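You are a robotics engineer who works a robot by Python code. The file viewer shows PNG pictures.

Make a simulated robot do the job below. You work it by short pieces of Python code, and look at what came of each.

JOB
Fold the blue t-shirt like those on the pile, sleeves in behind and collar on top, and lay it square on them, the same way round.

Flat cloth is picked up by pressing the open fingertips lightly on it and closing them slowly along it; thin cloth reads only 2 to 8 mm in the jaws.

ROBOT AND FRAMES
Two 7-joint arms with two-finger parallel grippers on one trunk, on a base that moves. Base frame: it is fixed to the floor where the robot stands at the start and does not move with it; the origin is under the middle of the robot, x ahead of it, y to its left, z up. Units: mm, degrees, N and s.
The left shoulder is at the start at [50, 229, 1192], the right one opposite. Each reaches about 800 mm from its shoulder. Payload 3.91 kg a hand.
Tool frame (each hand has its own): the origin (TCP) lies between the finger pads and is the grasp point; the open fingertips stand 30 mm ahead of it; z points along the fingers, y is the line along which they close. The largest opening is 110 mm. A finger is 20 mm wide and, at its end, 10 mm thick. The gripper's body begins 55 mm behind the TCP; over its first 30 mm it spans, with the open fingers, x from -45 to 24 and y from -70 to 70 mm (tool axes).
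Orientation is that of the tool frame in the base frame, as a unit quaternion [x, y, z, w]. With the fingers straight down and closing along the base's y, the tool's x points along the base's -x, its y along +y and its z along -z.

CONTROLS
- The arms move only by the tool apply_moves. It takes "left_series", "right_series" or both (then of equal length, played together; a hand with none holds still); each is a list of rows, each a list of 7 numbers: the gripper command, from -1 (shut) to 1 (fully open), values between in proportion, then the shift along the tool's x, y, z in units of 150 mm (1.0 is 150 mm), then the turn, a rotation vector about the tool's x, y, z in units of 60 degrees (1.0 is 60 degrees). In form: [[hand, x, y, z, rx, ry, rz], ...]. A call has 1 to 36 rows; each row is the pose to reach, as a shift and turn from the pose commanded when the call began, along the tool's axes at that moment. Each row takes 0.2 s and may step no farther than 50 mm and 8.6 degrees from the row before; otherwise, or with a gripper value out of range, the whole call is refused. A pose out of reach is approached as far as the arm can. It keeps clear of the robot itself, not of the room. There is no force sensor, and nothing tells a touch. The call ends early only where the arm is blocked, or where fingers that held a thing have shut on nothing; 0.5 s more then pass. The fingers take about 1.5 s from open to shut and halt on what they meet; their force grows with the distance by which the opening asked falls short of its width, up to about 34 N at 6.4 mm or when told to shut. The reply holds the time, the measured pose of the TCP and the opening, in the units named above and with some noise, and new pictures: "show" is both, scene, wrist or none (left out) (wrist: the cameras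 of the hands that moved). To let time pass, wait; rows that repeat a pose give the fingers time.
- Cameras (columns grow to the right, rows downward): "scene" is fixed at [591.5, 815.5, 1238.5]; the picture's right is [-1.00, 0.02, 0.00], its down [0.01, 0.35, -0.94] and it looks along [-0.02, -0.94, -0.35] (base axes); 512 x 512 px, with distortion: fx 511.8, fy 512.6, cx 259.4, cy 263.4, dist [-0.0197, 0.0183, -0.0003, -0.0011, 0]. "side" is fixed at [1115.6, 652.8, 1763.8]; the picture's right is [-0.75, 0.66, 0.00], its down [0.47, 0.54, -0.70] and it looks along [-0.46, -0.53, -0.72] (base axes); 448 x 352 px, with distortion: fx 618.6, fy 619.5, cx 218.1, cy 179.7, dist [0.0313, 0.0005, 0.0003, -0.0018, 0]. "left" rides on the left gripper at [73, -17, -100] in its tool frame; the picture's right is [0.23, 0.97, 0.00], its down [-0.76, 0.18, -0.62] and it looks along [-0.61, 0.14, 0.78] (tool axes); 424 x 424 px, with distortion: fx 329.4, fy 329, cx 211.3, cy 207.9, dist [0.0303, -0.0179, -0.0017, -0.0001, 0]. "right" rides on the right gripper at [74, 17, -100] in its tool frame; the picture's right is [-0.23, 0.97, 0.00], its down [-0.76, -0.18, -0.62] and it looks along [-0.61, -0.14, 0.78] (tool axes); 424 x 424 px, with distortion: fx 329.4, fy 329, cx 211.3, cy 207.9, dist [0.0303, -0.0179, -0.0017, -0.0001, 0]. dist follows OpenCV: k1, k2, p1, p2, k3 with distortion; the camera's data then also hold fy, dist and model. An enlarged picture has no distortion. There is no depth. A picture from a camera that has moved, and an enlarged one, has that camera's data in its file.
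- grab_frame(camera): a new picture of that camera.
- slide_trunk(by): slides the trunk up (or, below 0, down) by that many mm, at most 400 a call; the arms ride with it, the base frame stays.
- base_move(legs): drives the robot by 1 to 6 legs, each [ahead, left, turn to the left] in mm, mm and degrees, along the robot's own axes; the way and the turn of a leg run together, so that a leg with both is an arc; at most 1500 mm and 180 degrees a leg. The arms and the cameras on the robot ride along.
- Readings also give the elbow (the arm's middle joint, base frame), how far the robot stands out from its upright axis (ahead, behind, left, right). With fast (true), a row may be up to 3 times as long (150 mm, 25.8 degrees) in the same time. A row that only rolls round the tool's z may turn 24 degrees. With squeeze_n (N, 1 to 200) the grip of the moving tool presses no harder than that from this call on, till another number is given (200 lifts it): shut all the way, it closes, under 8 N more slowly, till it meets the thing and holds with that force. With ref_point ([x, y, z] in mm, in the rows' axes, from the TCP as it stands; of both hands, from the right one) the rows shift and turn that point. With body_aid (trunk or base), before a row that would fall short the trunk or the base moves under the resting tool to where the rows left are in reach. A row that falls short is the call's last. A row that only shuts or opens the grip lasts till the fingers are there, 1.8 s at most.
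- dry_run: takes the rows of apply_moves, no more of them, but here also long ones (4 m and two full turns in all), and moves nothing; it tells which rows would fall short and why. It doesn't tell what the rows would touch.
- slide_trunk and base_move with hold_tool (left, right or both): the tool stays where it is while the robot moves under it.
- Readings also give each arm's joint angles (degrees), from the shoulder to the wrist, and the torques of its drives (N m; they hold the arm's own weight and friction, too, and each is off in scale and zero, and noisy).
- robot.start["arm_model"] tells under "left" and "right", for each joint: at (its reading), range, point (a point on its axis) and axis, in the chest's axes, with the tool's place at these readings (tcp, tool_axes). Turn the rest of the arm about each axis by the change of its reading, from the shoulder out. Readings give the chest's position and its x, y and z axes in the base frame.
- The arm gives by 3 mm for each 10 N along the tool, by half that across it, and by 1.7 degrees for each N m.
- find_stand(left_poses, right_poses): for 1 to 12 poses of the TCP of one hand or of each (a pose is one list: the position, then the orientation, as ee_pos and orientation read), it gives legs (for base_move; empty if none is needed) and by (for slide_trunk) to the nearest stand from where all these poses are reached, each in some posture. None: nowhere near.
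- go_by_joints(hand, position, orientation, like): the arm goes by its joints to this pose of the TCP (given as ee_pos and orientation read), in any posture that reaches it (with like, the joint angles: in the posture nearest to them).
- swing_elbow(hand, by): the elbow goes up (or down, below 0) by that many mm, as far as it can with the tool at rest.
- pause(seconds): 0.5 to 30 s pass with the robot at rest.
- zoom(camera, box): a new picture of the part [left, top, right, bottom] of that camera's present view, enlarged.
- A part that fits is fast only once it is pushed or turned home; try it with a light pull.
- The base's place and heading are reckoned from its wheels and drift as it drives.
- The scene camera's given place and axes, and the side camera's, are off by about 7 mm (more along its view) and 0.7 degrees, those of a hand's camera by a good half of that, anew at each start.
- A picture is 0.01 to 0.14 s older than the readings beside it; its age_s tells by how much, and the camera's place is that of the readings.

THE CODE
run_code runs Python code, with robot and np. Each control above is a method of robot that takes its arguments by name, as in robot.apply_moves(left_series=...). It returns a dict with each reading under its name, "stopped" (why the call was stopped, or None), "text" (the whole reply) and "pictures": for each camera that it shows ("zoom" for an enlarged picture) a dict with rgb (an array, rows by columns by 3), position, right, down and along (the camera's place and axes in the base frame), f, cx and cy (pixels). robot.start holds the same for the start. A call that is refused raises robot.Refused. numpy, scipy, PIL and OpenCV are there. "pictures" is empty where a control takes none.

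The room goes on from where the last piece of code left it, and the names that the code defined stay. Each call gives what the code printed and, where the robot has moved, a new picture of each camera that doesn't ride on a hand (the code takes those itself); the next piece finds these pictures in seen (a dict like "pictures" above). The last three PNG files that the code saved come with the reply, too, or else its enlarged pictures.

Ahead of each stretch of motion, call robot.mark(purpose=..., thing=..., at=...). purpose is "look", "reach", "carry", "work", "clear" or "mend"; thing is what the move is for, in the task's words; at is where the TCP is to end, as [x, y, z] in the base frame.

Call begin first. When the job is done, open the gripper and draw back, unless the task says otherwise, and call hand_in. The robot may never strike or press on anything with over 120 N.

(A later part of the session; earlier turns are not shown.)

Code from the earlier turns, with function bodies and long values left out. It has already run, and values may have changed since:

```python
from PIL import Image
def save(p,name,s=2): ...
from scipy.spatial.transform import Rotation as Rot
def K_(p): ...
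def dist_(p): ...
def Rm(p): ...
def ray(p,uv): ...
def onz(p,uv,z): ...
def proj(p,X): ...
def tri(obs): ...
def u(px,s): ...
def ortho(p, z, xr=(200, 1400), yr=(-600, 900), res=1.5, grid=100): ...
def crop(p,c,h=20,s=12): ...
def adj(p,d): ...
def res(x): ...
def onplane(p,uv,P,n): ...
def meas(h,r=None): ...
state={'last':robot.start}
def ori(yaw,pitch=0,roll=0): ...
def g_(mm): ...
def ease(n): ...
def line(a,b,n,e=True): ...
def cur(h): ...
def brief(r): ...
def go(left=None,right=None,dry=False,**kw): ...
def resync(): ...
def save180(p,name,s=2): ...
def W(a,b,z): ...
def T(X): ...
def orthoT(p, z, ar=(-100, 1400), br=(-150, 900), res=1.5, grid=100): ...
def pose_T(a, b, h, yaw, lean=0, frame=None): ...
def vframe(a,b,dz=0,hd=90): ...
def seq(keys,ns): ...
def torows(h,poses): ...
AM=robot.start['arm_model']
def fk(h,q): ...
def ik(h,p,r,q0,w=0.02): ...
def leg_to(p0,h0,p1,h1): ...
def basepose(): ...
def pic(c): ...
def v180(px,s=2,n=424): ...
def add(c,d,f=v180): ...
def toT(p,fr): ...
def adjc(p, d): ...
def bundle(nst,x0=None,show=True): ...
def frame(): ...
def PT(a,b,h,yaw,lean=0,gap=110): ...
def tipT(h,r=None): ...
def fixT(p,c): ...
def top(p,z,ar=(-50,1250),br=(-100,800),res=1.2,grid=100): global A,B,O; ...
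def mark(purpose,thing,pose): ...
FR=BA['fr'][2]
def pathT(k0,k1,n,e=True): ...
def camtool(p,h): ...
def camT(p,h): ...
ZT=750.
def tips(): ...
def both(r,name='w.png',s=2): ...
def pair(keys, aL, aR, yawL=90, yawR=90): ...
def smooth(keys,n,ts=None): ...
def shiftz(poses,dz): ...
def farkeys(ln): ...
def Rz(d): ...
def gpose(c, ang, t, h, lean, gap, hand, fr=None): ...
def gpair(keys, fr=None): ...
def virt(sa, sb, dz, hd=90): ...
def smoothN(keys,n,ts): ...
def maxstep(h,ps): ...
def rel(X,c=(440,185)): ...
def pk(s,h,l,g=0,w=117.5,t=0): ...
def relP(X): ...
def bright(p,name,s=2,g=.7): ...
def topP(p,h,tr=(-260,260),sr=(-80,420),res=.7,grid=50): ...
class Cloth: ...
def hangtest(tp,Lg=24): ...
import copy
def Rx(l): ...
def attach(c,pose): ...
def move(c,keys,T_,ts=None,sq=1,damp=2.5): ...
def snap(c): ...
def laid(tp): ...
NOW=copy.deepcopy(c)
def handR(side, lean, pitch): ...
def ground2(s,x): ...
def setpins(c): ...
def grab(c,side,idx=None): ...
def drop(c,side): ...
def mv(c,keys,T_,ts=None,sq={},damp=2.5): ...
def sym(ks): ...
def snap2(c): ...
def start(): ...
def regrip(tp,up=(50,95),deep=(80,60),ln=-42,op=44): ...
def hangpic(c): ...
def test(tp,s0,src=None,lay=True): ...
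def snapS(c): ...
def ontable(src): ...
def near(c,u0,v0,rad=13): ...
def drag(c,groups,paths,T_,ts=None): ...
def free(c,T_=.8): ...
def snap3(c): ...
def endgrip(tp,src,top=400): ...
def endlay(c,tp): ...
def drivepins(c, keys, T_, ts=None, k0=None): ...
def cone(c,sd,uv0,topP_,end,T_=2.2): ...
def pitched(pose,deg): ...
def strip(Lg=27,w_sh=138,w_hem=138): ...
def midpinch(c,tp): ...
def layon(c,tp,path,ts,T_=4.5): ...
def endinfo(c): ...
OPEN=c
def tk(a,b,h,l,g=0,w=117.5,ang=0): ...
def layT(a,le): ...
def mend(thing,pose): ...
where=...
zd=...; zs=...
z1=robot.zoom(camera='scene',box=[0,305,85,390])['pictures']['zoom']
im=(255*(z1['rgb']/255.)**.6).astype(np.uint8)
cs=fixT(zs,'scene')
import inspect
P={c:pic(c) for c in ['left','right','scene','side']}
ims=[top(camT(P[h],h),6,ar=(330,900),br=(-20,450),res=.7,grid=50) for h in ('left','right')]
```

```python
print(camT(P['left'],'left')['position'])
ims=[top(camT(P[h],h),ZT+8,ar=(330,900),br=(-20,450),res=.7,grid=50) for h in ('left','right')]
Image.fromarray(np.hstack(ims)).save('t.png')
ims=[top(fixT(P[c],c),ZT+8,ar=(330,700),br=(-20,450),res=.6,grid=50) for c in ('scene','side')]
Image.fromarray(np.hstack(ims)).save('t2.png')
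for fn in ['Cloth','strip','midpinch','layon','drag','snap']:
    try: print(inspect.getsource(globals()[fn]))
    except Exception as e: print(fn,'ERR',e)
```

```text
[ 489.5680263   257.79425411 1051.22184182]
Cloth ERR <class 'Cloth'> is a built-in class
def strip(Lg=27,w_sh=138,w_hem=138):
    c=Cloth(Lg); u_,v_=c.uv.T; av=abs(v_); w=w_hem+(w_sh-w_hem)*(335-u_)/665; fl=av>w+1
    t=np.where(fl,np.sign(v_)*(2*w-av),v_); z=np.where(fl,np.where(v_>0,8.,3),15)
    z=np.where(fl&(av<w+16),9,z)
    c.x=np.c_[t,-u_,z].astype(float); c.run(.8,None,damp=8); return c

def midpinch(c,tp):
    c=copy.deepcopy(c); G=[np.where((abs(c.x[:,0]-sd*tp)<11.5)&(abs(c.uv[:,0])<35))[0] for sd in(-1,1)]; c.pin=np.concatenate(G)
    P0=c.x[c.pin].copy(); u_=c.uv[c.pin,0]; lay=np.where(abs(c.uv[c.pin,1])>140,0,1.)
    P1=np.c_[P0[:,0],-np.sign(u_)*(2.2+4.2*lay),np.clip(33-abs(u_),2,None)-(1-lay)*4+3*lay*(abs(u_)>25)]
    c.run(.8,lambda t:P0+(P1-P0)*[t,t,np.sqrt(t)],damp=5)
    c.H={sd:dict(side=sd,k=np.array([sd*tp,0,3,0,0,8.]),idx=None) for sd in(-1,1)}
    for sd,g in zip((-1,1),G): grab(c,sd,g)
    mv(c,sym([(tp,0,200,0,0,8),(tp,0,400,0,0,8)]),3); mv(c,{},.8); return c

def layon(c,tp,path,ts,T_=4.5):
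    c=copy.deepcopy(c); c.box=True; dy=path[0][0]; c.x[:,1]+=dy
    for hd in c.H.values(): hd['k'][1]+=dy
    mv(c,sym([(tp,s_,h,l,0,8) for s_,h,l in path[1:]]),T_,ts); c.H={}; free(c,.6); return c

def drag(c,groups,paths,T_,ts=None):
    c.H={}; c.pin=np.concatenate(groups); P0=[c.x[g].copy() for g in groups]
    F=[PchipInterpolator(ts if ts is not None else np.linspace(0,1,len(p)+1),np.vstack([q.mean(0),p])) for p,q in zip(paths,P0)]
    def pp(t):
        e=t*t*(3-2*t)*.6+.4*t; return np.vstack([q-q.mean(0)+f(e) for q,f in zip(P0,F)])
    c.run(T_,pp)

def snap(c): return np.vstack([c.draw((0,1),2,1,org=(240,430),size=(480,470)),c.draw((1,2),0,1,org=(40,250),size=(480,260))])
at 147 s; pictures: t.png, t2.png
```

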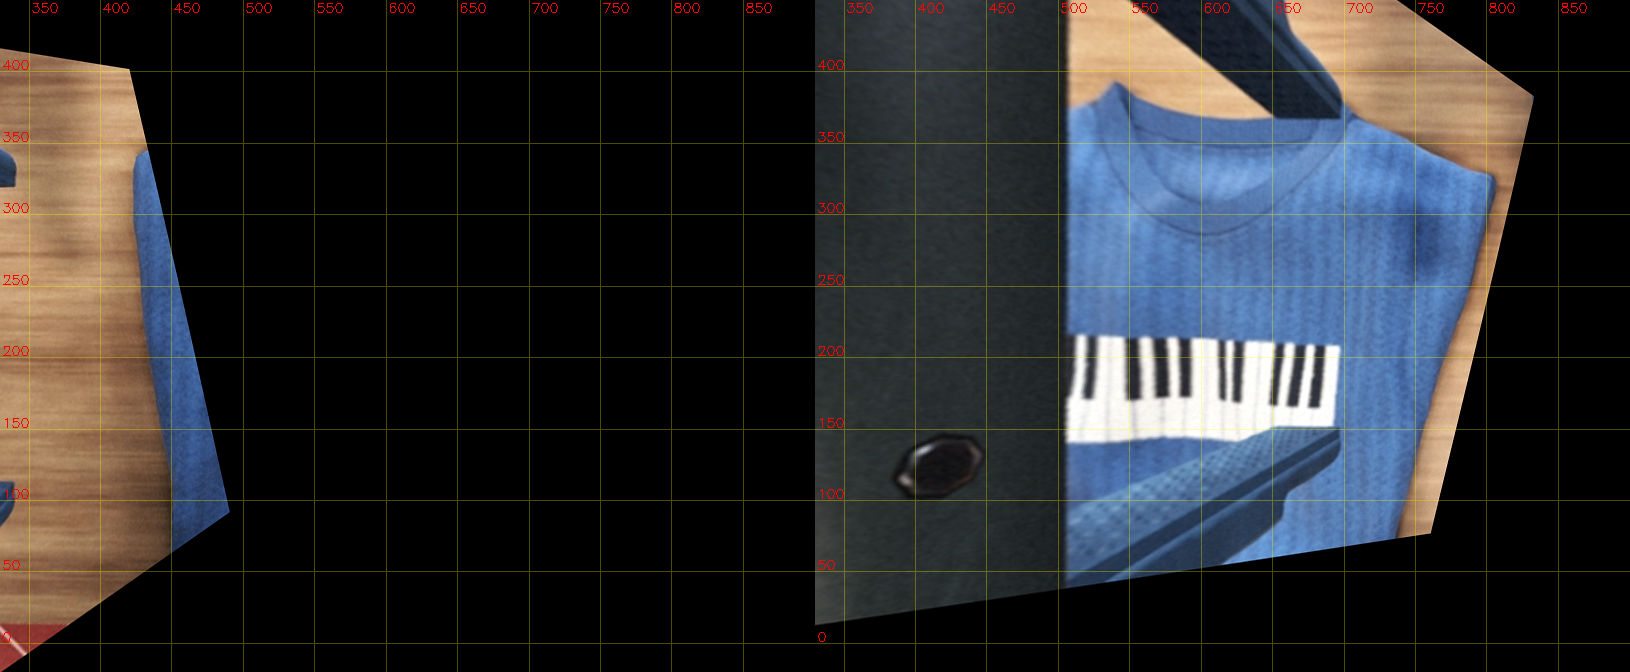

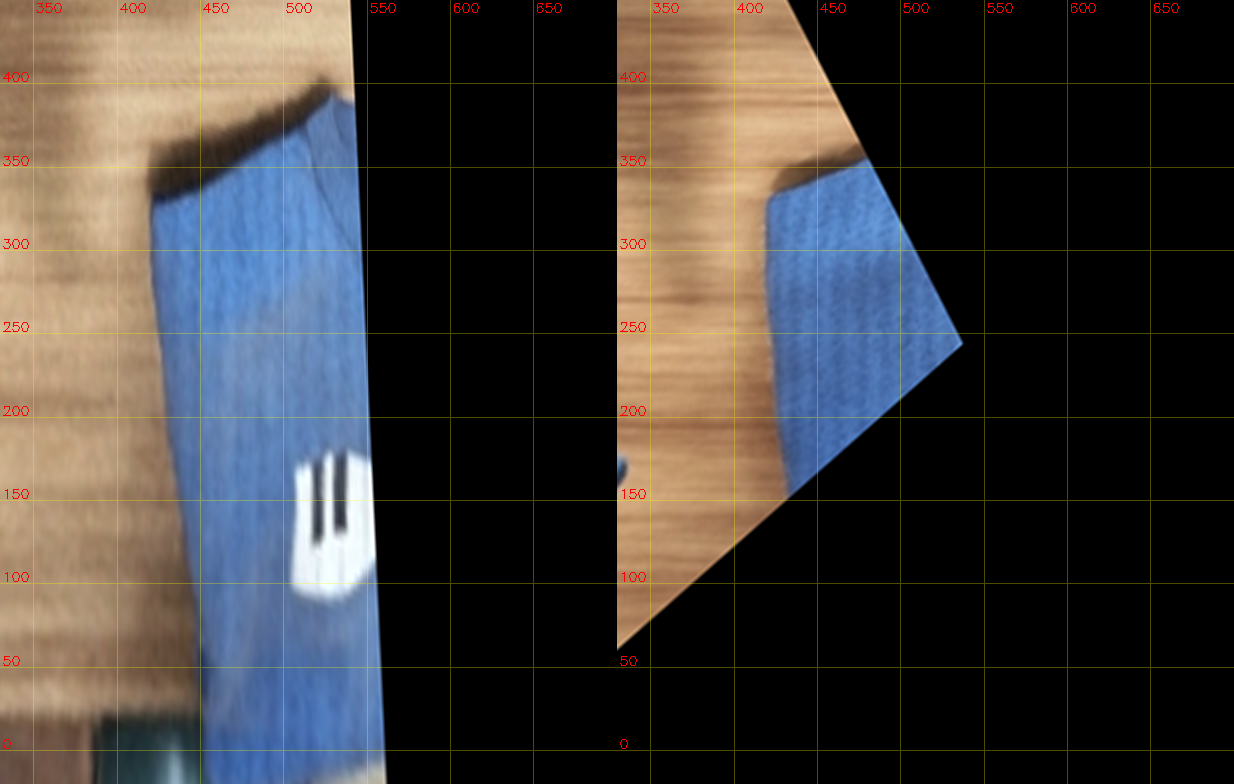

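```python
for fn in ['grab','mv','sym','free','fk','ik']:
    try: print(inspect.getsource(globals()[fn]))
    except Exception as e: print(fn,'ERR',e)
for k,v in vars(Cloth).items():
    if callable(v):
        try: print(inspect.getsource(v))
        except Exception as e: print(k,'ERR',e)
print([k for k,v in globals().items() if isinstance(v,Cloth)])
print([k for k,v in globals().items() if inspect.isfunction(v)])
z=robot.zoom(camera='scene',box=[0,290,100,390])['pictures']['zoom']
Image.fromarray(bright(z['rgb']) if True else z['rgb']).resize((900,900),Image.LANCZOS).save('z.png')
```

```text
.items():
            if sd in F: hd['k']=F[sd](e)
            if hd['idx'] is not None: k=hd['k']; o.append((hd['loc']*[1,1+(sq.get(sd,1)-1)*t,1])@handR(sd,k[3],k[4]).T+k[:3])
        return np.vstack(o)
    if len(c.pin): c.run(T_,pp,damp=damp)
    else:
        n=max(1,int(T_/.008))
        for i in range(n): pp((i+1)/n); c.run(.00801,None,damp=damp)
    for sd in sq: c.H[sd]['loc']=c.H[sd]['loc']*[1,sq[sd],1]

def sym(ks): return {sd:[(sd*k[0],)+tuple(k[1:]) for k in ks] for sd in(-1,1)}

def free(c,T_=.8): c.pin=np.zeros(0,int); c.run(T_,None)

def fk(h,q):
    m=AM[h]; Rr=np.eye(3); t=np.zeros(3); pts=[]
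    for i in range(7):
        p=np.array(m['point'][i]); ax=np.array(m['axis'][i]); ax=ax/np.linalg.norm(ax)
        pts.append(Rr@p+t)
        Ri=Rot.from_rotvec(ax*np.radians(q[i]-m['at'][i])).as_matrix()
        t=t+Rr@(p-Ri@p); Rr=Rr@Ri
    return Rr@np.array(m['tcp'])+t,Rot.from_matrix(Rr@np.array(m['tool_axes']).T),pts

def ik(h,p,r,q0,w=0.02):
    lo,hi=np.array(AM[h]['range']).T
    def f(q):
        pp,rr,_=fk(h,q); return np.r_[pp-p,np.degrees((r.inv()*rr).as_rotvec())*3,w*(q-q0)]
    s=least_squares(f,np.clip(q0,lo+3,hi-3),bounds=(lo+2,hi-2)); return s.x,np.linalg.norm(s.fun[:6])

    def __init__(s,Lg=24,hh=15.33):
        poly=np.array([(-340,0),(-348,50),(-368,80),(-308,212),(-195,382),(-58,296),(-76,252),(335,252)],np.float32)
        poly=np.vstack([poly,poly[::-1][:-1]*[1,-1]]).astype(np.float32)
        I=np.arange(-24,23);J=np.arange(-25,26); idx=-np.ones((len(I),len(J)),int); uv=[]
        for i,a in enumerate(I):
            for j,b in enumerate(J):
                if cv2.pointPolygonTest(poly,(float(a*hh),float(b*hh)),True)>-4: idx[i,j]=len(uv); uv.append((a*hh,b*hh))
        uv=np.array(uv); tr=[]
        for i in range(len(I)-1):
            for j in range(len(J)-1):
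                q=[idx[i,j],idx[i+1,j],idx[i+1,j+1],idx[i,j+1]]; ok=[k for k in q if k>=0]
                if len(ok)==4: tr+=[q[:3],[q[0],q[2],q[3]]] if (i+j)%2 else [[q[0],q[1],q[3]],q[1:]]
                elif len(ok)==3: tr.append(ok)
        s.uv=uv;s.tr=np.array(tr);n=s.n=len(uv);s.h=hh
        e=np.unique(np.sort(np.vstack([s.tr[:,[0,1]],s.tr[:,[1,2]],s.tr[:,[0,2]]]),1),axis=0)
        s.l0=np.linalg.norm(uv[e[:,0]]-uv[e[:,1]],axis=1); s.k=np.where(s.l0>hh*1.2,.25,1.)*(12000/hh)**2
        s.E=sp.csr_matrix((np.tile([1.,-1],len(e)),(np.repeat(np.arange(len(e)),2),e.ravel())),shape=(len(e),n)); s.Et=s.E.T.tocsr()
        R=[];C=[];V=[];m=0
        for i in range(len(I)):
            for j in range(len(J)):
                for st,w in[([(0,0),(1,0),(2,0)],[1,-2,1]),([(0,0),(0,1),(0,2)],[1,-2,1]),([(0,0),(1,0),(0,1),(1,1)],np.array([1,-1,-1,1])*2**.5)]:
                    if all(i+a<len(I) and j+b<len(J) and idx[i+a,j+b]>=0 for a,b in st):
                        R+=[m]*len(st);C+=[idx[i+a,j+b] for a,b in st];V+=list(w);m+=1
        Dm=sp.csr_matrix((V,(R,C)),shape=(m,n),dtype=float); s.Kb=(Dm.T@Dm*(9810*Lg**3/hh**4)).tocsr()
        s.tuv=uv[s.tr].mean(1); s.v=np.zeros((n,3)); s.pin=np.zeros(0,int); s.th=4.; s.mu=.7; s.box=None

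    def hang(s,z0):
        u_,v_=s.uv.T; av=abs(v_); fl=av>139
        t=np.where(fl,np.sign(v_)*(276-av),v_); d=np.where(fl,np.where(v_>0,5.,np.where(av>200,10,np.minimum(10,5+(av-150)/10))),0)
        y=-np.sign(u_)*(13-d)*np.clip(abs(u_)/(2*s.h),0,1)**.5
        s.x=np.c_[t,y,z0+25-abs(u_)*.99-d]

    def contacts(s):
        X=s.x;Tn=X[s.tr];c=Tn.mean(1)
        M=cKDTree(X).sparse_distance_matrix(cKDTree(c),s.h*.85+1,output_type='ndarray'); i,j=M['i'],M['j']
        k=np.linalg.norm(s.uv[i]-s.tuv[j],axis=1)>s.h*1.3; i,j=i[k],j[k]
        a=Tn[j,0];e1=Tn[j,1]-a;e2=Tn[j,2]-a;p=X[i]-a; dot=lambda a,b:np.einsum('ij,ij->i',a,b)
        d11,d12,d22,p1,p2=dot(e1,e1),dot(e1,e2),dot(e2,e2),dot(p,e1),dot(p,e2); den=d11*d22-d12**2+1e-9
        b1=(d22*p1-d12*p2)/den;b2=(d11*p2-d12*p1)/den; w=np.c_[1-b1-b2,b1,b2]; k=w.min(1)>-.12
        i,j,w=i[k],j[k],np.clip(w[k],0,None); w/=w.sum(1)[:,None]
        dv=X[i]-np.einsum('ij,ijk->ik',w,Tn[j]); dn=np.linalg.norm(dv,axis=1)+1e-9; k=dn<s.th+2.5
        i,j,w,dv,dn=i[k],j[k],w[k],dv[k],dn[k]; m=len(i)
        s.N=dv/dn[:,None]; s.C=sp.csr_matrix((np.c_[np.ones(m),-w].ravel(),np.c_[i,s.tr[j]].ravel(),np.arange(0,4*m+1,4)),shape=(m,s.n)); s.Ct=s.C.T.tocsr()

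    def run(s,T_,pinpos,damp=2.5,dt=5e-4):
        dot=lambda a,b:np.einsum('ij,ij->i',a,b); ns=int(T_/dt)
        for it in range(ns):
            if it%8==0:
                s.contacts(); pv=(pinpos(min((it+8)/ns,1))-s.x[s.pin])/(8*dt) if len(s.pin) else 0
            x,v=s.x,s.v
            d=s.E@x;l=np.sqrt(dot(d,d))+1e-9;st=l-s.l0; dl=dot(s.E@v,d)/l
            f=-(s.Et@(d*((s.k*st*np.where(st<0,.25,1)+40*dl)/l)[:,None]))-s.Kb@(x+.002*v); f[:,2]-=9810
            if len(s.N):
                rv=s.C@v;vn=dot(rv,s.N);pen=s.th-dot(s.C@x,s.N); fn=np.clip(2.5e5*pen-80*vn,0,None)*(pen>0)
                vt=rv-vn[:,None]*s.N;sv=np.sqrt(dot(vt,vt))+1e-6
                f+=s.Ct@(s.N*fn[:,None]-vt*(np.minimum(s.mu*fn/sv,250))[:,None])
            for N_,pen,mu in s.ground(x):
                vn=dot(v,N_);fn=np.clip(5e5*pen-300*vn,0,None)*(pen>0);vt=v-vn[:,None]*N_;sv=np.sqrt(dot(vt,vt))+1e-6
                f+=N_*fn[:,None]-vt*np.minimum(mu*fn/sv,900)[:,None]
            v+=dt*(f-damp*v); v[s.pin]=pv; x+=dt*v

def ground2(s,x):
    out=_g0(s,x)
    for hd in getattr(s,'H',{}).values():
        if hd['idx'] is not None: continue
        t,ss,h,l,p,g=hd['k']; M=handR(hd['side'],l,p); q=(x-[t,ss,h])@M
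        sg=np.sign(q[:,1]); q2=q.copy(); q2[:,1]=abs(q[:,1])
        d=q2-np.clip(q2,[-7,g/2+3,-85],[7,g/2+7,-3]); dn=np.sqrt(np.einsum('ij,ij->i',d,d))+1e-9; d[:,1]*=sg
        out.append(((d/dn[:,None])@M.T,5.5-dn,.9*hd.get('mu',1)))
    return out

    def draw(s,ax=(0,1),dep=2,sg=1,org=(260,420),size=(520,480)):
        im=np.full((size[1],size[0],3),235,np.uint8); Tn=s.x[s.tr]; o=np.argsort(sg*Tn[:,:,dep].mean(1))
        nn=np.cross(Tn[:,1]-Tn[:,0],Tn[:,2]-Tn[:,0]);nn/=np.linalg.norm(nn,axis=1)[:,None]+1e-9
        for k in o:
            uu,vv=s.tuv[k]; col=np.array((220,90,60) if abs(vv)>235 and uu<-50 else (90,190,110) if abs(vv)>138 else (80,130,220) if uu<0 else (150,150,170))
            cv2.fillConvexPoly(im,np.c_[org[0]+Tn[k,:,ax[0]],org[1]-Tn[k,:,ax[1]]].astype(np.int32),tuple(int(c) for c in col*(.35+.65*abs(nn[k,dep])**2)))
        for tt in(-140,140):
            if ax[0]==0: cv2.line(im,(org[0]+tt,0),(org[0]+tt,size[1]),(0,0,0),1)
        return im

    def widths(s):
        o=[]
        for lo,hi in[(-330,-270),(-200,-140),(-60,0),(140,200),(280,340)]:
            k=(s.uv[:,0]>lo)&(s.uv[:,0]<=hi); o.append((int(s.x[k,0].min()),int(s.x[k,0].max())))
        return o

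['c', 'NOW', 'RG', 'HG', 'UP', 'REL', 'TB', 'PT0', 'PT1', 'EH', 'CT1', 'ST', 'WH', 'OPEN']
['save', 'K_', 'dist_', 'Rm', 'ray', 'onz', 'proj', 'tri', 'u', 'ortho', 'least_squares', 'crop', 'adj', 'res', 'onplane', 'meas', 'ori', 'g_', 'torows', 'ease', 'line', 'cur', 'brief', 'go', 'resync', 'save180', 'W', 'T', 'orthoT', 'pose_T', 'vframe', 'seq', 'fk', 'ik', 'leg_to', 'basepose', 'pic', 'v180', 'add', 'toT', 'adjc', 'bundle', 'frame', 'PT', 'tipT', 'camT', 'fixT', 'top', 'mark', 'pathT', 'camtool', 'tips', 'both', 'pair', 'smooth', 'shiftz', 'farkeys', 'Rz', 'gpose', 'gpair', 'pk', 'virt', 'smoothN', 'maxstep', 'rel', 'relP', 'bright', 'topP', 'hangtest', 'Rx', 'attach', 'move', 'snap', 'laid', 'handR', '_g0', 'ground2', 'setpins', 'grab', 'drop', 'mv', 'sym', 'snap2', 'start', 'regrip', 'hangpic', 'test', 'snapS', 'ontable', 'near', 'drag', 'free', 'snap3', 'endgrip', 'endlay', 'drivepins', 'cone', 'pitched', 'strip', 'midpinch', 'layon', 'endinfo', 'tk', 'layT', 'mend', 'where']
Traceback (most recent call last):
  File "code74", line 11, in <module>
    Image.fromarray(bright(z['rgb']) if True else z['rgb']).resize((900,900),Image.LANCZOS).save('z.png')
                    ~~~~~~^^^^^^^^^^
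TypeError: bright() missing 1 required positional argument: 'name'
at 147 s; pictures: 167_zoom.png
```

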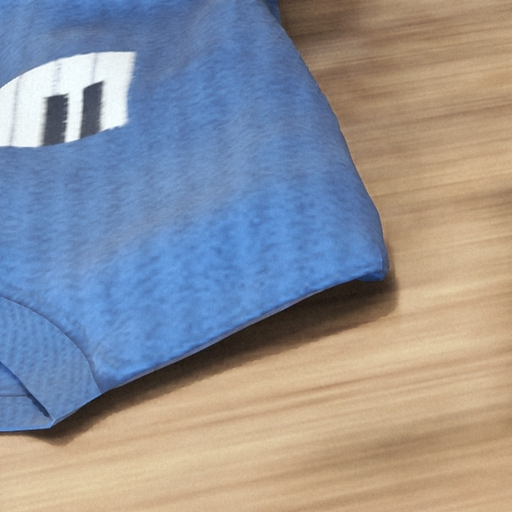

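```python
Image.fromarray(np.hstack([snap(NOW),snap(OPEN)])).save('m.png')
```

```text
at 147 s; pictures: m.png
```

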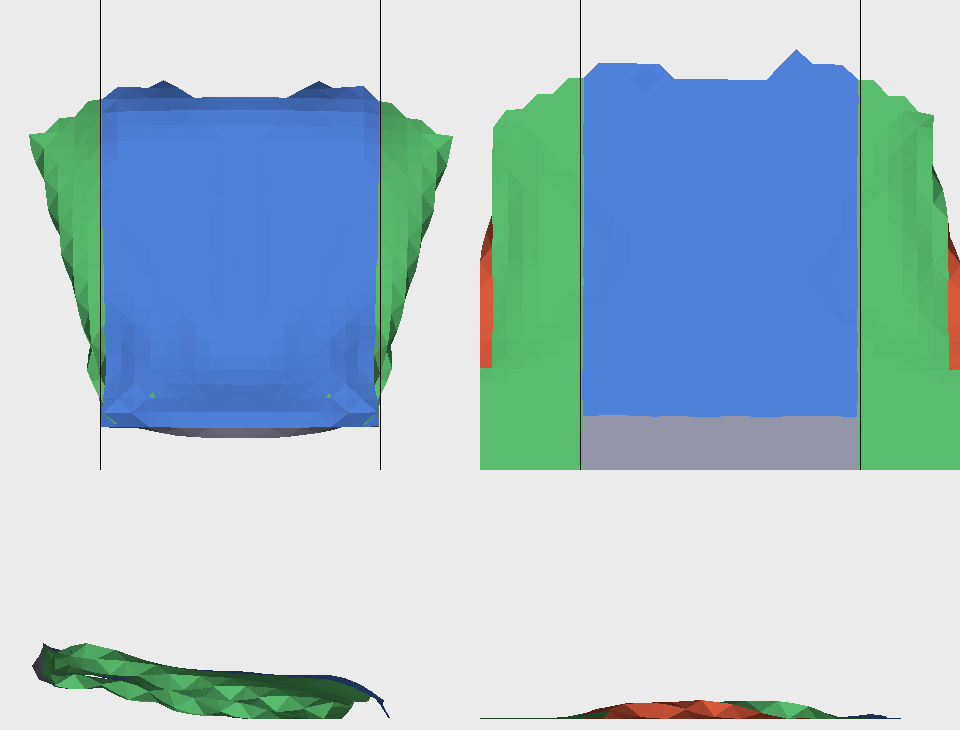

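```python
import time
t0=time.time()
S0=strip(27,184,184)
def seam(t): return np.interp(abs(t),[80,212],[-368,-308])
def pinchS(c,kind,tp,du,op):
    c=copy.deepcopy(c); s0=-(seam(tp)+du); G=[];P1=[]
    for sd in(-1,1):
        dt=c.x[:,0]-sd*tp; ds=c.x[:,1]-s0
        al,ac=(ds,dt) if kind==1 else (dt,ds)
        g=np.where((abs(ac)<11.5)&(abs(al)<op/2+2))[0]; G.append(g)
        lay=np.where(abs(c.uv[g,1])>185,0,1.); q=c.x[g].copy(); off=np.sign(al[g])*(2.2+4.2*lay)*np.clip(abs(al[g])/6,0,1)
        if kind==1: q[:,1]=s0+off
        else: q[:,0]=sd*tp+off
        q[:,2]=np.clip(op/2+2-abs(al[g]),2,None)+4*lay; P1.append(q)
    c.pin=np.concatenate(G); P0=c.x[c.pin].copy(); P1=np.vstack(P1)
    c.run(.6,lambda t:P0+(P1-P0)*[t,t,np.sqrt(t)],damp=5)
    c.H={sd:dict(side=sd,k=np.array([sd*tp,s0,3,0,0,8.]),idx=None) for sd in(-1,1)}
    for sd,g in zip((-1,1),G): grab(c,sd,g)
    mv(c,sym([(tp,s0-60,230,0,0,8),(tp,s0-200,480,0,0,8),(tp,-280,640,0,0,8)]),3.5); mv(c,{},.8); return c
def snapL(c,y0=0):
    return np.vstack([c.draw((0,1),2,1,org=(300,470+y0),size=(600,830)),c.draw((1,2),0,1,org=(150+0,160),size=(600,170))])
def snapH(c): 
    d=copy.copy(c); d.x=c.x-[0,-280,0]
    return np.hstack([d.draw((0,2),1,-1,org=(300,720),size=(600,740)),d.draw((1,2),0,1,org=(200,720),size=(400,740))])
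HV={}
HV[1]=pinchS(S0,1,176,34,56); print(time.time()-t0)
HV[2]=pinchS(S0,2,164,15,46); print(time.time()-t0)
Image.fromarray(np.hstack([snapH(HV[1]),snapH(HV[2])])).save('m.png')
```

```text
10.213288068771362
18.80012059211731
at 147 s; pictures: m.png
```

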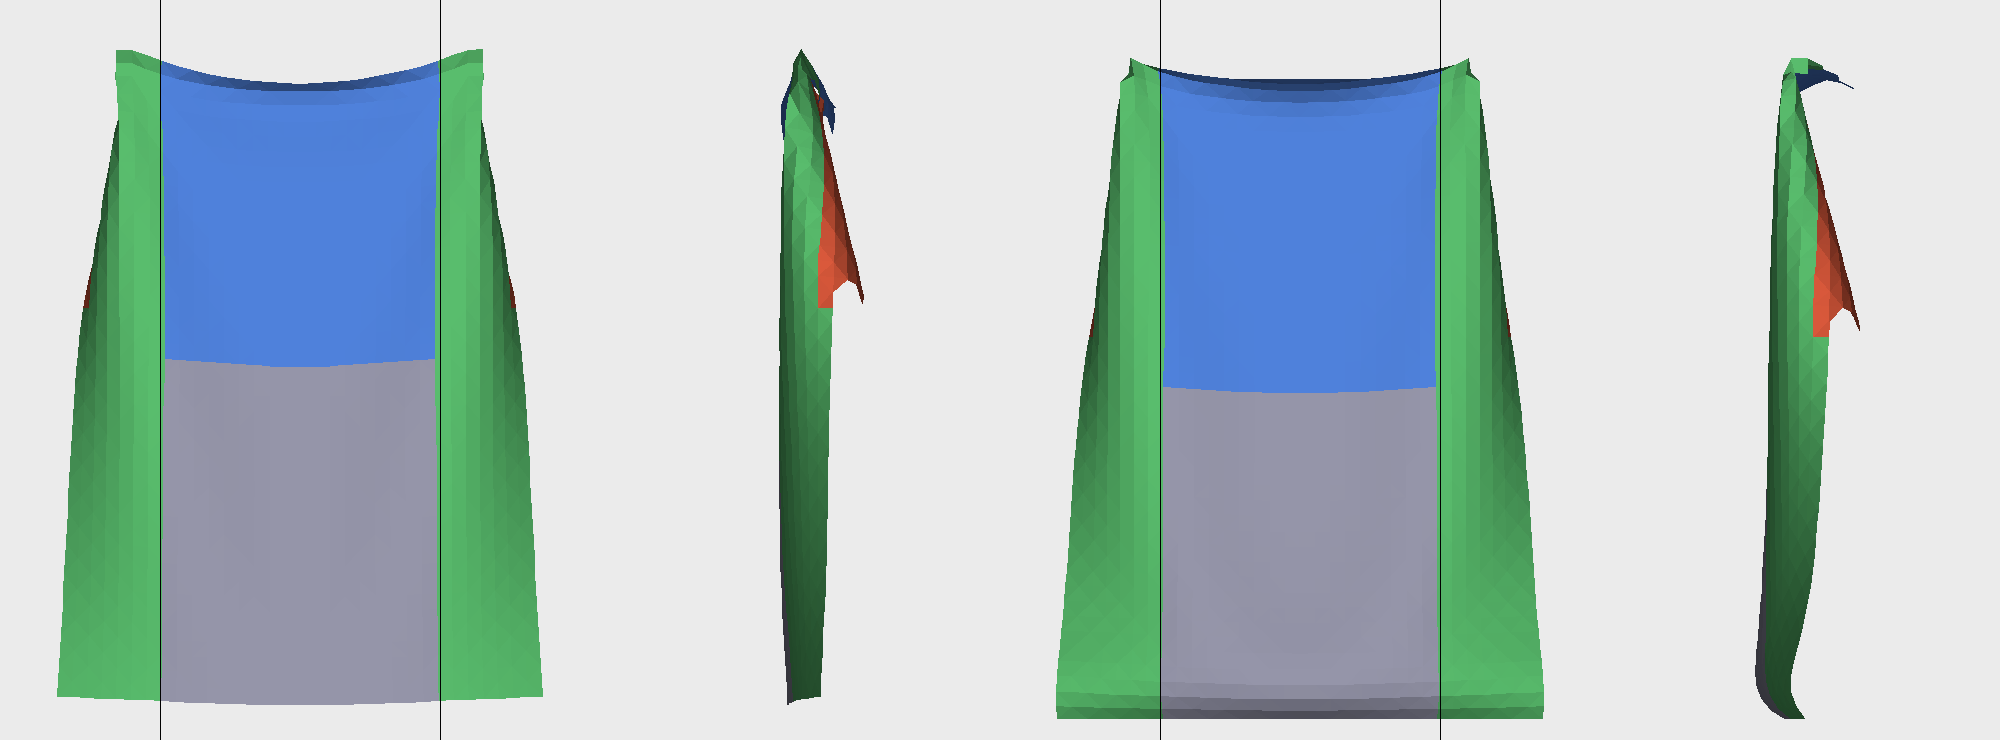

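```python
def layS(c,tp,path,ts,T_=5):
    c=copy.deepcopy(c); mv(c,sym([(tp,s_,h,l,0,8) for s_,h,l in path]),T_,ts); c1=copy.deepcopy(c); c.H={}; free(c,.6); return c1,c
t0=time.time()
A1=layS(HV[1],176,[(-240,585,0),(-130,470,0),(30,300,-5),(190,130,-20),(275,60,-35),(290,12,-40)],[0,.08,.25,.5,.76,.9,1])
mv(HV[2],sym([(164,-280,690,0,0,8)]),.8)
A2=layS(HV[2],164,[(-240,625,0),(-130,505,0),(30,335,0),(190,165,0),(310,60,0),(370,14,0)],[0,.08,.25,.5,.76,.92,1])
print(time.time()-t0)
Image.fromarray(np.hstack([snapL(A1[0]),snapL(A1[1]),snapL(A2[0]),snapL(A2[1])])).save('m.png')
```

```text
19.80895447731018
at 147 s; pictures: none, as the robot has not moved
```

```python
Image.fromarray(np.hstack([snapL(A1[1]),snapL(A2[0]),snapL(A2[1])])).save('m2.png')
```

```text
at 147 s; pictures: m2.png
```

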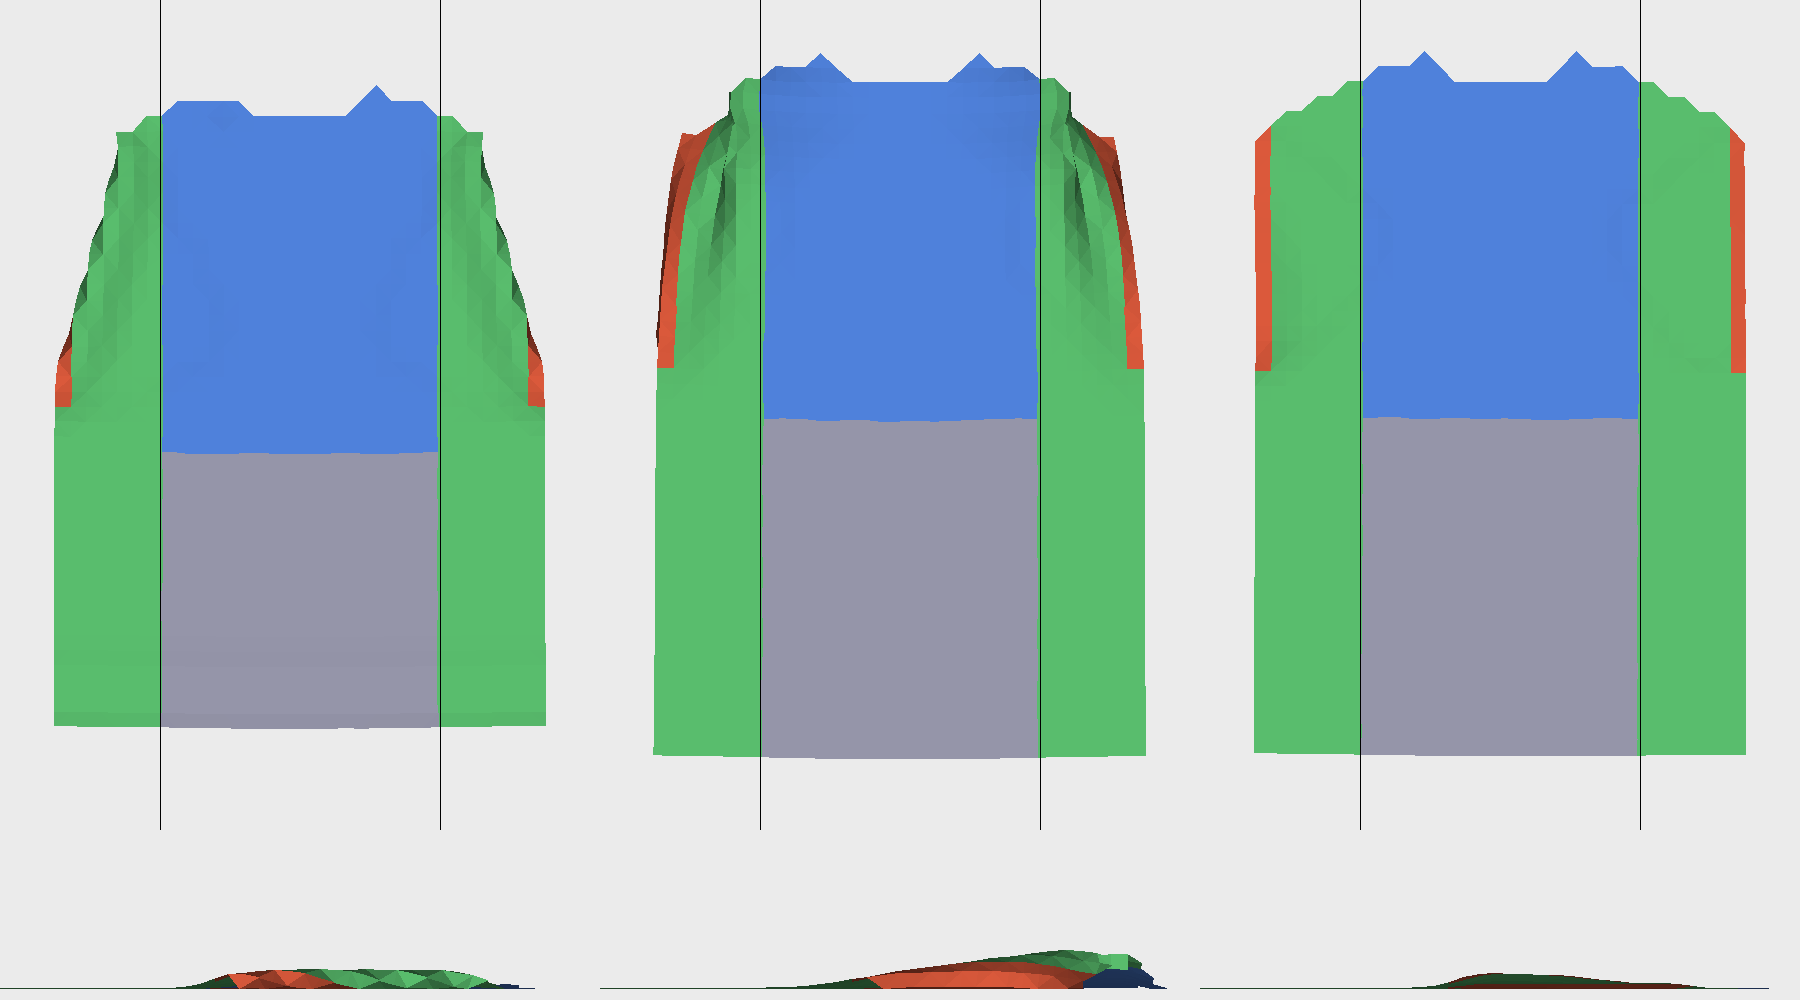

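```python
for h in('left','right'):
    q=np.array(state['last'][h+'_joint angles']); p,r,pts=fk(h,q); print(h,AM[h]['range']); print(np.round(pts),p.round())
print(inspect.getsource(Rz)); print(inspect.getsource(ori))
print(PT(0,0,0,90)[1].as_matrix().round(2), FR)
# triangulate the left corner, seam
Ps={c:pic(c) for c in ['scene','side']}
zs=robot.zoom(camera='scene',box=[0,290,100,390])['pictures']['zoom']
zd=robot.zoom(camera='side',box=[0,262,90,352])['pictures']['zoom']
Image.fromarray(np.hstack([zs['rgb'],np.array(Image.fromarray(zd['rgb']).resize((512,512)))])).resize((2048,1024),Image.LANCZOS).save('z.png'); print(zd['rgb'].shape)
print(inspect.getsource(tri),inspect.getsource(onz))
```

```text
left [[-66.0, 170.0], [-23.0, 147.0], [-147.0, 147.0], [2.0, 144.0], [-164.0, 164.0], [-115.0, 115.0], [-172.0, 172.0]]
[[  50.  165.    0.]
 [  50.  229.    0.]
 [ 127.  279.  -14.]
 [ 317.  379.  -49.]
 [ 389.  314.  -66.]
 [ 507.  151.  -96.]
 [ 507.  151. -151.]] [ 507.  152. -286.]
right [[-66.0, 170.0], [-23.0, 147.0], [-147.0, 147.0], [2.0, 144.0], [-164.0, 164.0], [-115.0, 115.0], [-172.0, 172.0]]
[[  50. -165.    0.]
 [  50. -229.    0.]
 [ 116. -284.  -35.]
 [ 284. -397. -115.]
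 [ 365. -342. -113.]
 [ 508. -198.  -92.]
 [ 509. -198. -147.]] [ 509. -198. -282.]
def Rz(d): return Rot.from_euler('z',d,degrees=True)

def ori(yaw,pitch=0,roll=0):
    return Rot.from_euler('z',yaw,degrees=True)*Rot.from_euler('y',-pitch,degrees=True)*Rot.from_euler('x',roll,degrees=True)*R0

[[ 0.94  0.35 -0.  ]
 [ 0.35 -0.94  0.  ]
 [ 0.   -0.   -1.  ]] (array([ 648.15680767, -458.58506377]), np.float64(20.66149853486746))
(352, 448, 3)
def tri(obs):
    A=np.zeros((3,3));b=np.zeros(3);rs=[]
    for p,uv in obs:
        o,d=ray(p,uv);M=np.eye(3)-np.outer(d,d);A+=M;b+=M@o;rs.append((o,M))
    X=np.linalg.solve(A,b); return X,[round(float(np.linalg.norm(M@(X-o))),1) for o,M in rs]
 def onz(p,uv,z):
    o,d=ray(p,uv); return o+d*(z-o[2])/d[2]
at 147 s; pictures: none, as the robot has not moved
```

```python
S=robot.start
print({k:v for k,v in S.items() if k in('stands out','chest position','trunk travel left (down, up)','left_ee_pos','right_ee_pos')})
print(S['pictures'].keys())
Image.fromarray(S['pictures']['scene']['rgb']).resize((1280,1280),Image.LANCZOS).save('s0.png')
Image.fromarray(np.hstack([zs['rgb'],np.array(Image.fromarray(zd['rgb']).resize((652,512)))])).resize((1746,768),Image.LANCZOS).save('z1.png')
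```

```text
{'left_ee_pos': [312.7, 159.7, 1073.3], 'right_ee_pos': [402.7, -114.3, 1091.7], 'trunk travel left (down, up)': [-412.0, 91.0], 'stands out': [450.0, 300.0, 510.0, 460.0], 'chest position': [0.1, 0.1, 1192.3]}
dict_keys(['scene', 'right', 'left', 'side'])
at 147 s; pictures: s0.png, z1.png
```

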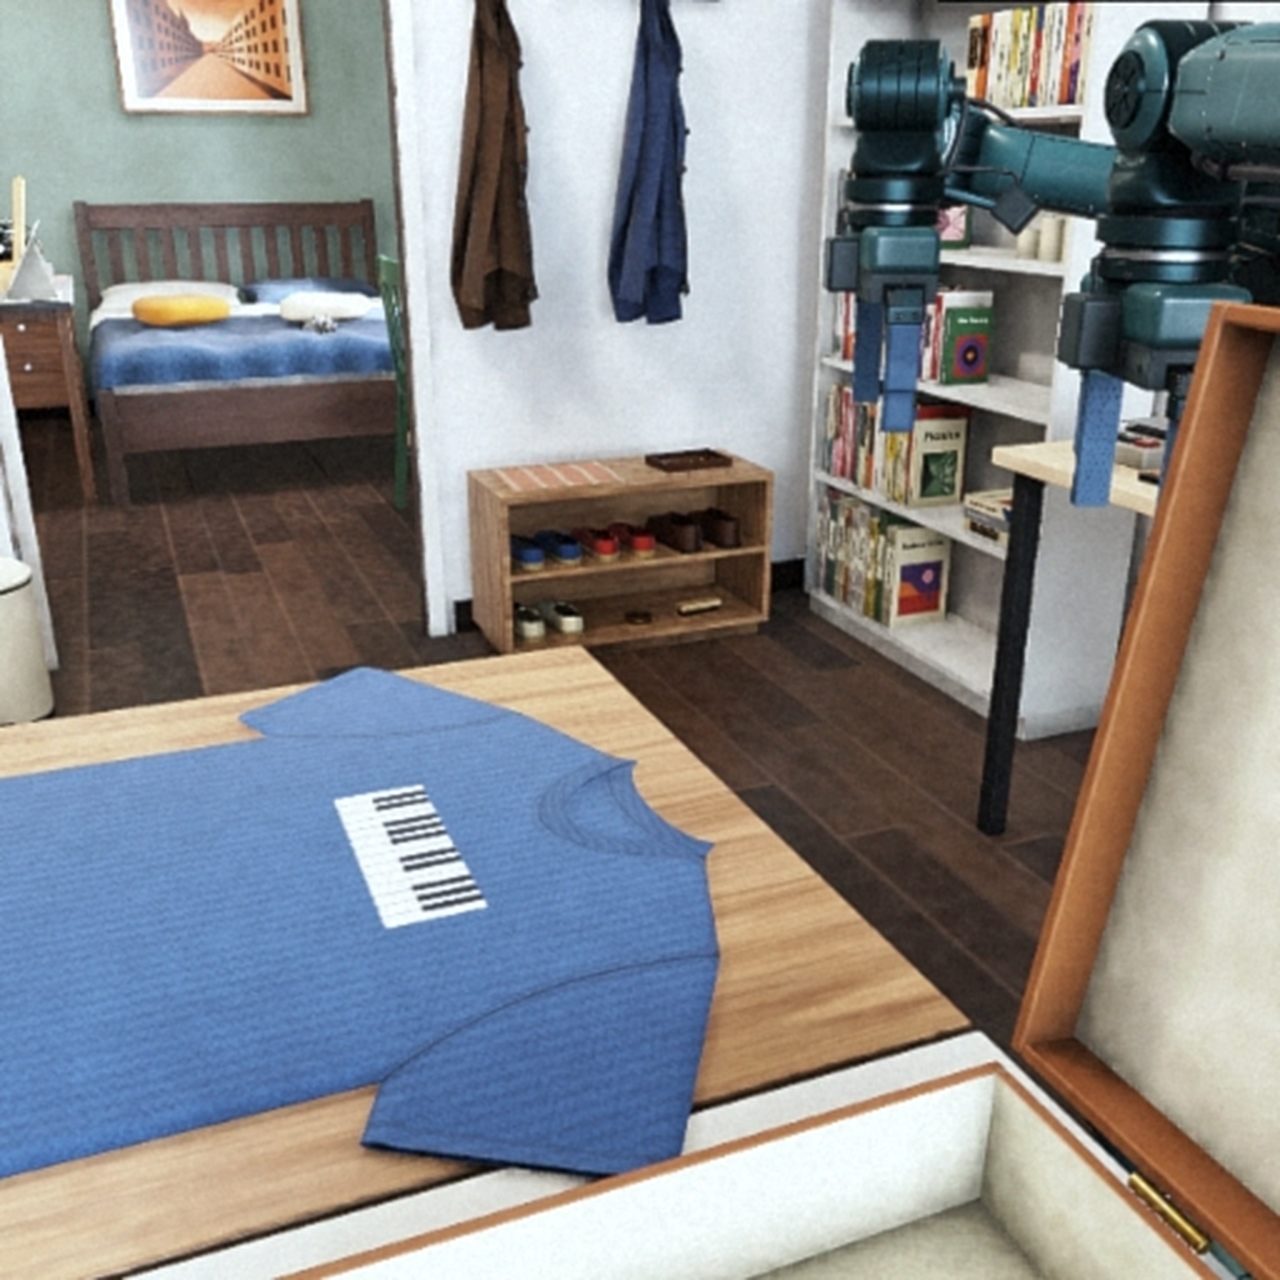

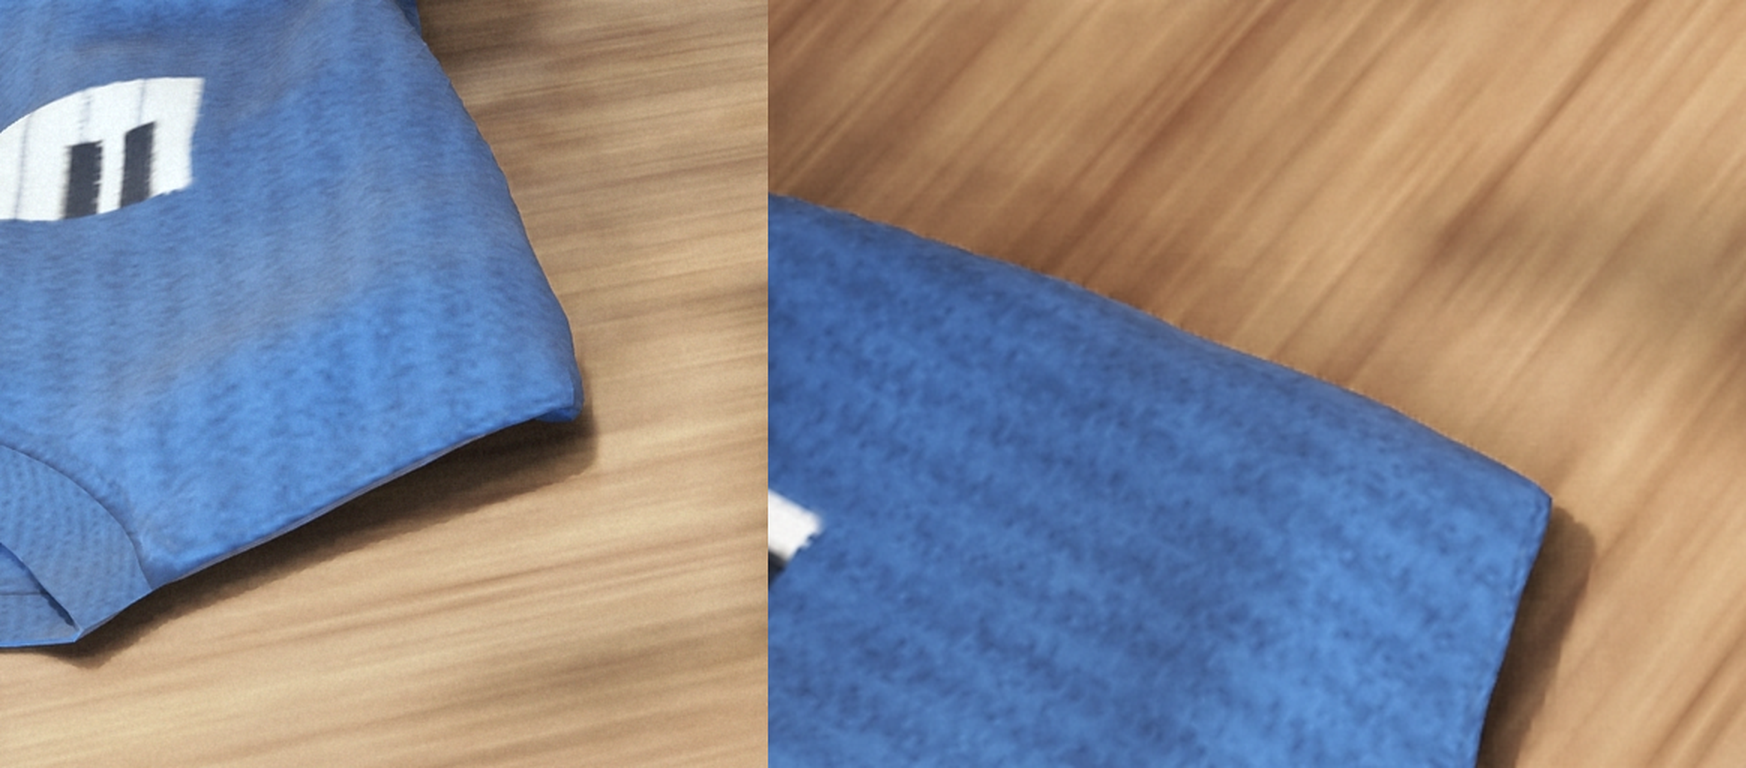

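```python
print(tri([(fixT(zs,'scene'),(383,272)),(fixT(zd,'side'),(358,228))]))
for z in(8,15,22):
    pr=camT(P['right'],'right'); pl=camT(P['left'],'left')
    f=lambda p,x,y:onz(p,(423-x/2,423-y/2),ZT+z).round()[:2]
    print(z,'R corner',f(pr,1518-848,800),'R seam',f(pr,1510-848,600),'R edge',f(pr,1350-848,802),'L',f(pl,690,846),f(pl,655,808),'scene seam',onz(fixT(zs,'scene'),(233,332),ZT+z).round())
for h in('left','right'):
    p,r,pts=fk(h,np.array(state['last'][h+'_joint angles'])); print(np.linalg.norm(pts[3]-pts[1]),np.linalg.norm(pts[5]-pts[3]))
    q=np.array(state['last'][h+'_joint angles']); 
    for e in(2,20,30,40,50): q[3]=e; p,r,pts=fk(h,q); print(e,np.linalg.norm(pts[5]-pts[1]).round(),end='; ')
def tp_(a,b,h,yaw,ta=0,tb=0):
    # table-frame pose; (ta,tb): tilt in degrees of the wrist toward +a,+b
    r=Rot.from_rotvec(np.radians([-tb,ta,0]))*ori(90+yaw); return np.array([a,b,ZT+h])-30*r.apply([0,0,1]),r
def inchest(pose,st):
    Ra,Rb,hd,cz=st; return Rz(-hd).apply(pose[0]-[Ra,Rb,cz]),Rz(-hd)*pose[1]
def chk(h,pose,st,q0):
    p,r=inchest(pose,st); q,e=ik(h,p,r,np.array(q0,float)); _,_,pts=fk(h,q)
    return q,round(e,1),round(np.linalg.norm(p-190*r.apply([0,0,1])-pts[1])),pts
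```

```text
(array([421.51289464, 332.78342524, 759.37496024]), [0.1, 0.1])
8 R corner [805. 327.] R seam [729. 360.] R edge [791. 263.] L [433. 345.] [423. 332.] scene seam [472. 354. 758.]
15 R corner [805. 324.] R seam [732. 357.] R edge [791. 263.] L [434. 343.] [425. 331.] scene seam [471. 366. 765.]
22 R corner [806. 322.] R seam [734. 354.] R edge [792. 262.] L [436. 341.] [426. 329.] scene seam [470. 379. 772.]
310.65743608894275 300.72393915848863
2 611.0; 20 608.0; 30 600.0; 40 587.0; 50 570.0; 310.6063165579332 300.6574473750724
2 611.0; 20 608.0; 30 600.0; 40 587.0; 50 570.0;
at 147 s; pictures: none, as the robot has not moved
```

```python
YL,YR=21,158
def hp(ca,cb,th,h,w,tl,tr):
    d=Rz(th).apply([w,0,0]); return tp_(ca-d[0],cb-d[1],h,YL+th,*tl),tp_(ca+d[0],cb+d[1],h,YR+th,*tr)
S1=(563,-266,90,1103);S2=(563,-266,90,1283);S3=(410,-266,112,1283);S4=(410,-266,112,1150)
plan=[(S1,613,336,0,3,151,(0,0),(0,0)),(S1,613,250,0,200,151,(0,-10),(0,-10)),(S2,613,250,0,380,151,(0,-10),(0,-10)),
(S2,620,200,10,560,150,(-5,-25),(0,-25)),(S2,670,200,45,665,148,(-15,-25),(0,-35)),(S2,740,205,80,670,148,(-25,-20),(5,-40)),(S2,770,210,90,660,148,(-30,-18),(5,-40)),
(S2,690,210,90,590,148,(-18,-12),(8,-36)),(S2,550,210,90,480,148,(0,0),(16,-32)),(S2,400,210,90,390,148,(0,0),(24,-32)),
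(S3,400,210,90,390,148,(0,0),(24,-32)),(S4,400,210,90,257,148,(0,0),(24,-32)),(S4,250,210,90,120,148,(0,0),(22,-22)),(S4,125,210,90,15,148,(0,0),(22,-18))]
Q={h:np.array(state['last'][h+'_joint angles']) for h in('left','right')}; Q['left'][6]=33; Q['right'][6]=67
for st,*k in plan:
    ps=hp(*k); o=[]
    for h,p in zip(('left','right'),ps):
        q,e,d,pts=chk(h,p,st,Q[h]); Q[h]=q; o.append(f'{h[0]} e{e} d{d} q{q.round().astype(int).tolist()}')
    print(k[:4],' | '.join(o))
```

```text
[613, 336, 0, 3] l e0.1 d581 q[78, 9, -93, 44, -95, 78, -123] | r e0.0 d568 q[67, 21, -67, 51, -115, 87, 49]
[613, 250, 0, 200] l e0.0 d451 q[96, 29, -86, 92, -94, 92, -95] | r e0.0 d433 q[76, 39, -58, 97, -107, 107, 72]
[613, 250, 0, 380] l e0.0 d451 q[96, 29, -86, 92, -94, 92, -95] | r e0.0 d433 q[76, 39, -58, 97, -107, 107, 72]
[620, 200, 10, 560] l e0.0 d392 q[114, 33, -74, 108, -85, 100, -73] | r e0.0 d417 q[99, 41, -58, 102, -98, 113, 67]
[670, 200, 45, 665] l e0.0 d429 q[129, 21, -69, 98, -71, 99, -27] | r e0.0 d503 q[112, 32, -63, 77, -106, 107, 16]
[740, 205, 80, 670] l e0.0 d479 q[132, 2, -71, 84, -70, 86, 16] | r e0.0 d523 q[112, 31, -65, 70, -107, 96, -22]
[770, 210, 90, 660] l e0.0 d497 q[131, -5, -73, 79, -71, 79, 26] | r e0.0 d524 q[111, 31, -66, 70, -107, 94, -32]
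[690, 210, 90, 590] l e0.0 d454 q[126, 4, -77, 92, -66, 85, 26] | r e0.0 d508 q[104, 26, -67, 75, -107, 91, -21]
[550, 210, 90, 480] l e0.0 d390 q[117, 19, -86, 108, -61, 94, 22] | r e0.0 d510 q[93, 13, -71, 74, -112, 80, -9]
[400, 210, 90, 390] l e0.0 d296 q[109, 50, -94, 130, -74, 90, 10] | r e0.0 d554 q[85, -6, -75, 57, -120, 64, -3]
[400, 210, 90, 390] l e0.0 d436 q[107, -5, -91, 97, -73, 86, 10] | r e0.0 d398 q[78, 55, -70, 106, -117, 69, 6]
[400, 210, 90, 257] l e0.0 d436 q[107, -5, -91, 97, -73, 86, 10] | r e0.0 d398 q[78, 55, -70, 106, -117, 69, 6]
[250, 210, 90, 120] l e0.0 d379 q[96, 19, -107, 111, -90, 74, 0] | r e0.0 d502 q[71, 26, -77, 77, -122, 63, 7]
[125, 210, 90, 15] l e0.0 d406 q[87, 34, -118, 104, -100, 62, -18] | r e1.4 d613 q[69, -16, -71, 8, -115, 45, -22]
at 147 s; pictures: none, as the robot has not moved
```

```python
def PX(a,b,h,yaw,ta=0,tb=0,gap=0,fr=None):
    Of,fa=fr if fr is not None else frame(); p,r=tp_(a,b,h,yaw,ta,tb)
    o=np.array([Of[0],Of[1],(Of[2]-ZT) if Of[2] else 0]); return o+Rz(fa).apply(p),Rz(fa)*r,g_(gap)
print(PX(400,200,50,90)[0],PT(400,200,50,90)[0])
gl=PX(441,332,185,YL,gap=52); gr=PX(782,321,189,YR,gap=52)
L=line(cur('left'),gl,12);R=line(cur('right'),gr,12); print(maxstep('left',L),maxstep('right',R))
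d=go(L,R,dry=True)
if 'every row is in reach' in d['text']:
    mend('blue t-shirt: shoulders',PX(441,332,50,YL))
    r=go(L,R,show='wrist'); P1=r['pictures']
    r=robot.slide_trunk(by=-135); state['last']=r; resync(); brief(r); tips()
    P={c:pic(c) for c in ['left','right']}; both(P1,'w1.png',2); both(P,'w2.png',2)
```

```text
[ 951.86011298 -130.31032769  830.        ] [ 951.86011298 -130.31032769  830.        ]
(np.float64(10.4), np.float64(7.4)) (np.float64(9.0), np.float64(7.3))
every row is in reach
t 150.2 stopped None base [1268.4, -508.7, 110.5] chest [1270.1, -510.5, 1238.5]
  left [943.4, 7.5, 964.9] cmd [943.6   7.7 965. ] gap 51.7 elbow [873.9, -283.0, 1196.0] q [82.1, 15.5, -91.7, 52.6, -93.6, 82.2, -121.2] tau [16.57, 1.14, 5.8, 0.59, -0.09, -0.08, 0.07]
  right [1266.8, 117.9, 969.3] cmd [1266.6  117.7  969. ] gap 51.9 elbow [1489.0, -84.0, 1158.7] q [72.6, 27.0, -71.4, 60.6, -108.5, 91.4, 52.6] tau [15.98, 1.92, 5.79, 2.16, -0.16, -0.17, 0.18]
[]
t 152.4 stopped None base [1268.4, -508.7, 110.5] chest [1270.1, -510.4, 1104.2]
  left [943.7, 7.8, 831.3] cmd [943.7   7.8 831.3] gap 51.7 elbow [874.1, -282.1, 1063.0] q [82.3, 15.4, -91.9, 52.6, -93.4, 82.2, -121.1] tau [16.18, 0.9, 6.06, 0.7, -0.12, -0.08, 0.05]
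  right [1267.4, 118.0, 835.3] cmd [1267.4  118.   835.3] gap 51.9 elbow [1488.9, -85.1, 1025.0] q [72.5, 27.1, -71.4, 60.8, -108.5, 91.4, 52.8] tau [16.25, 0.92, 5.73, 1.61, -0.18, -0.16, 0.06]
tips [441.2 332.1  51.3] [782.8 320.9  55.3]
at 152 s; pictures: scene, side, w1.png, w2.png
```

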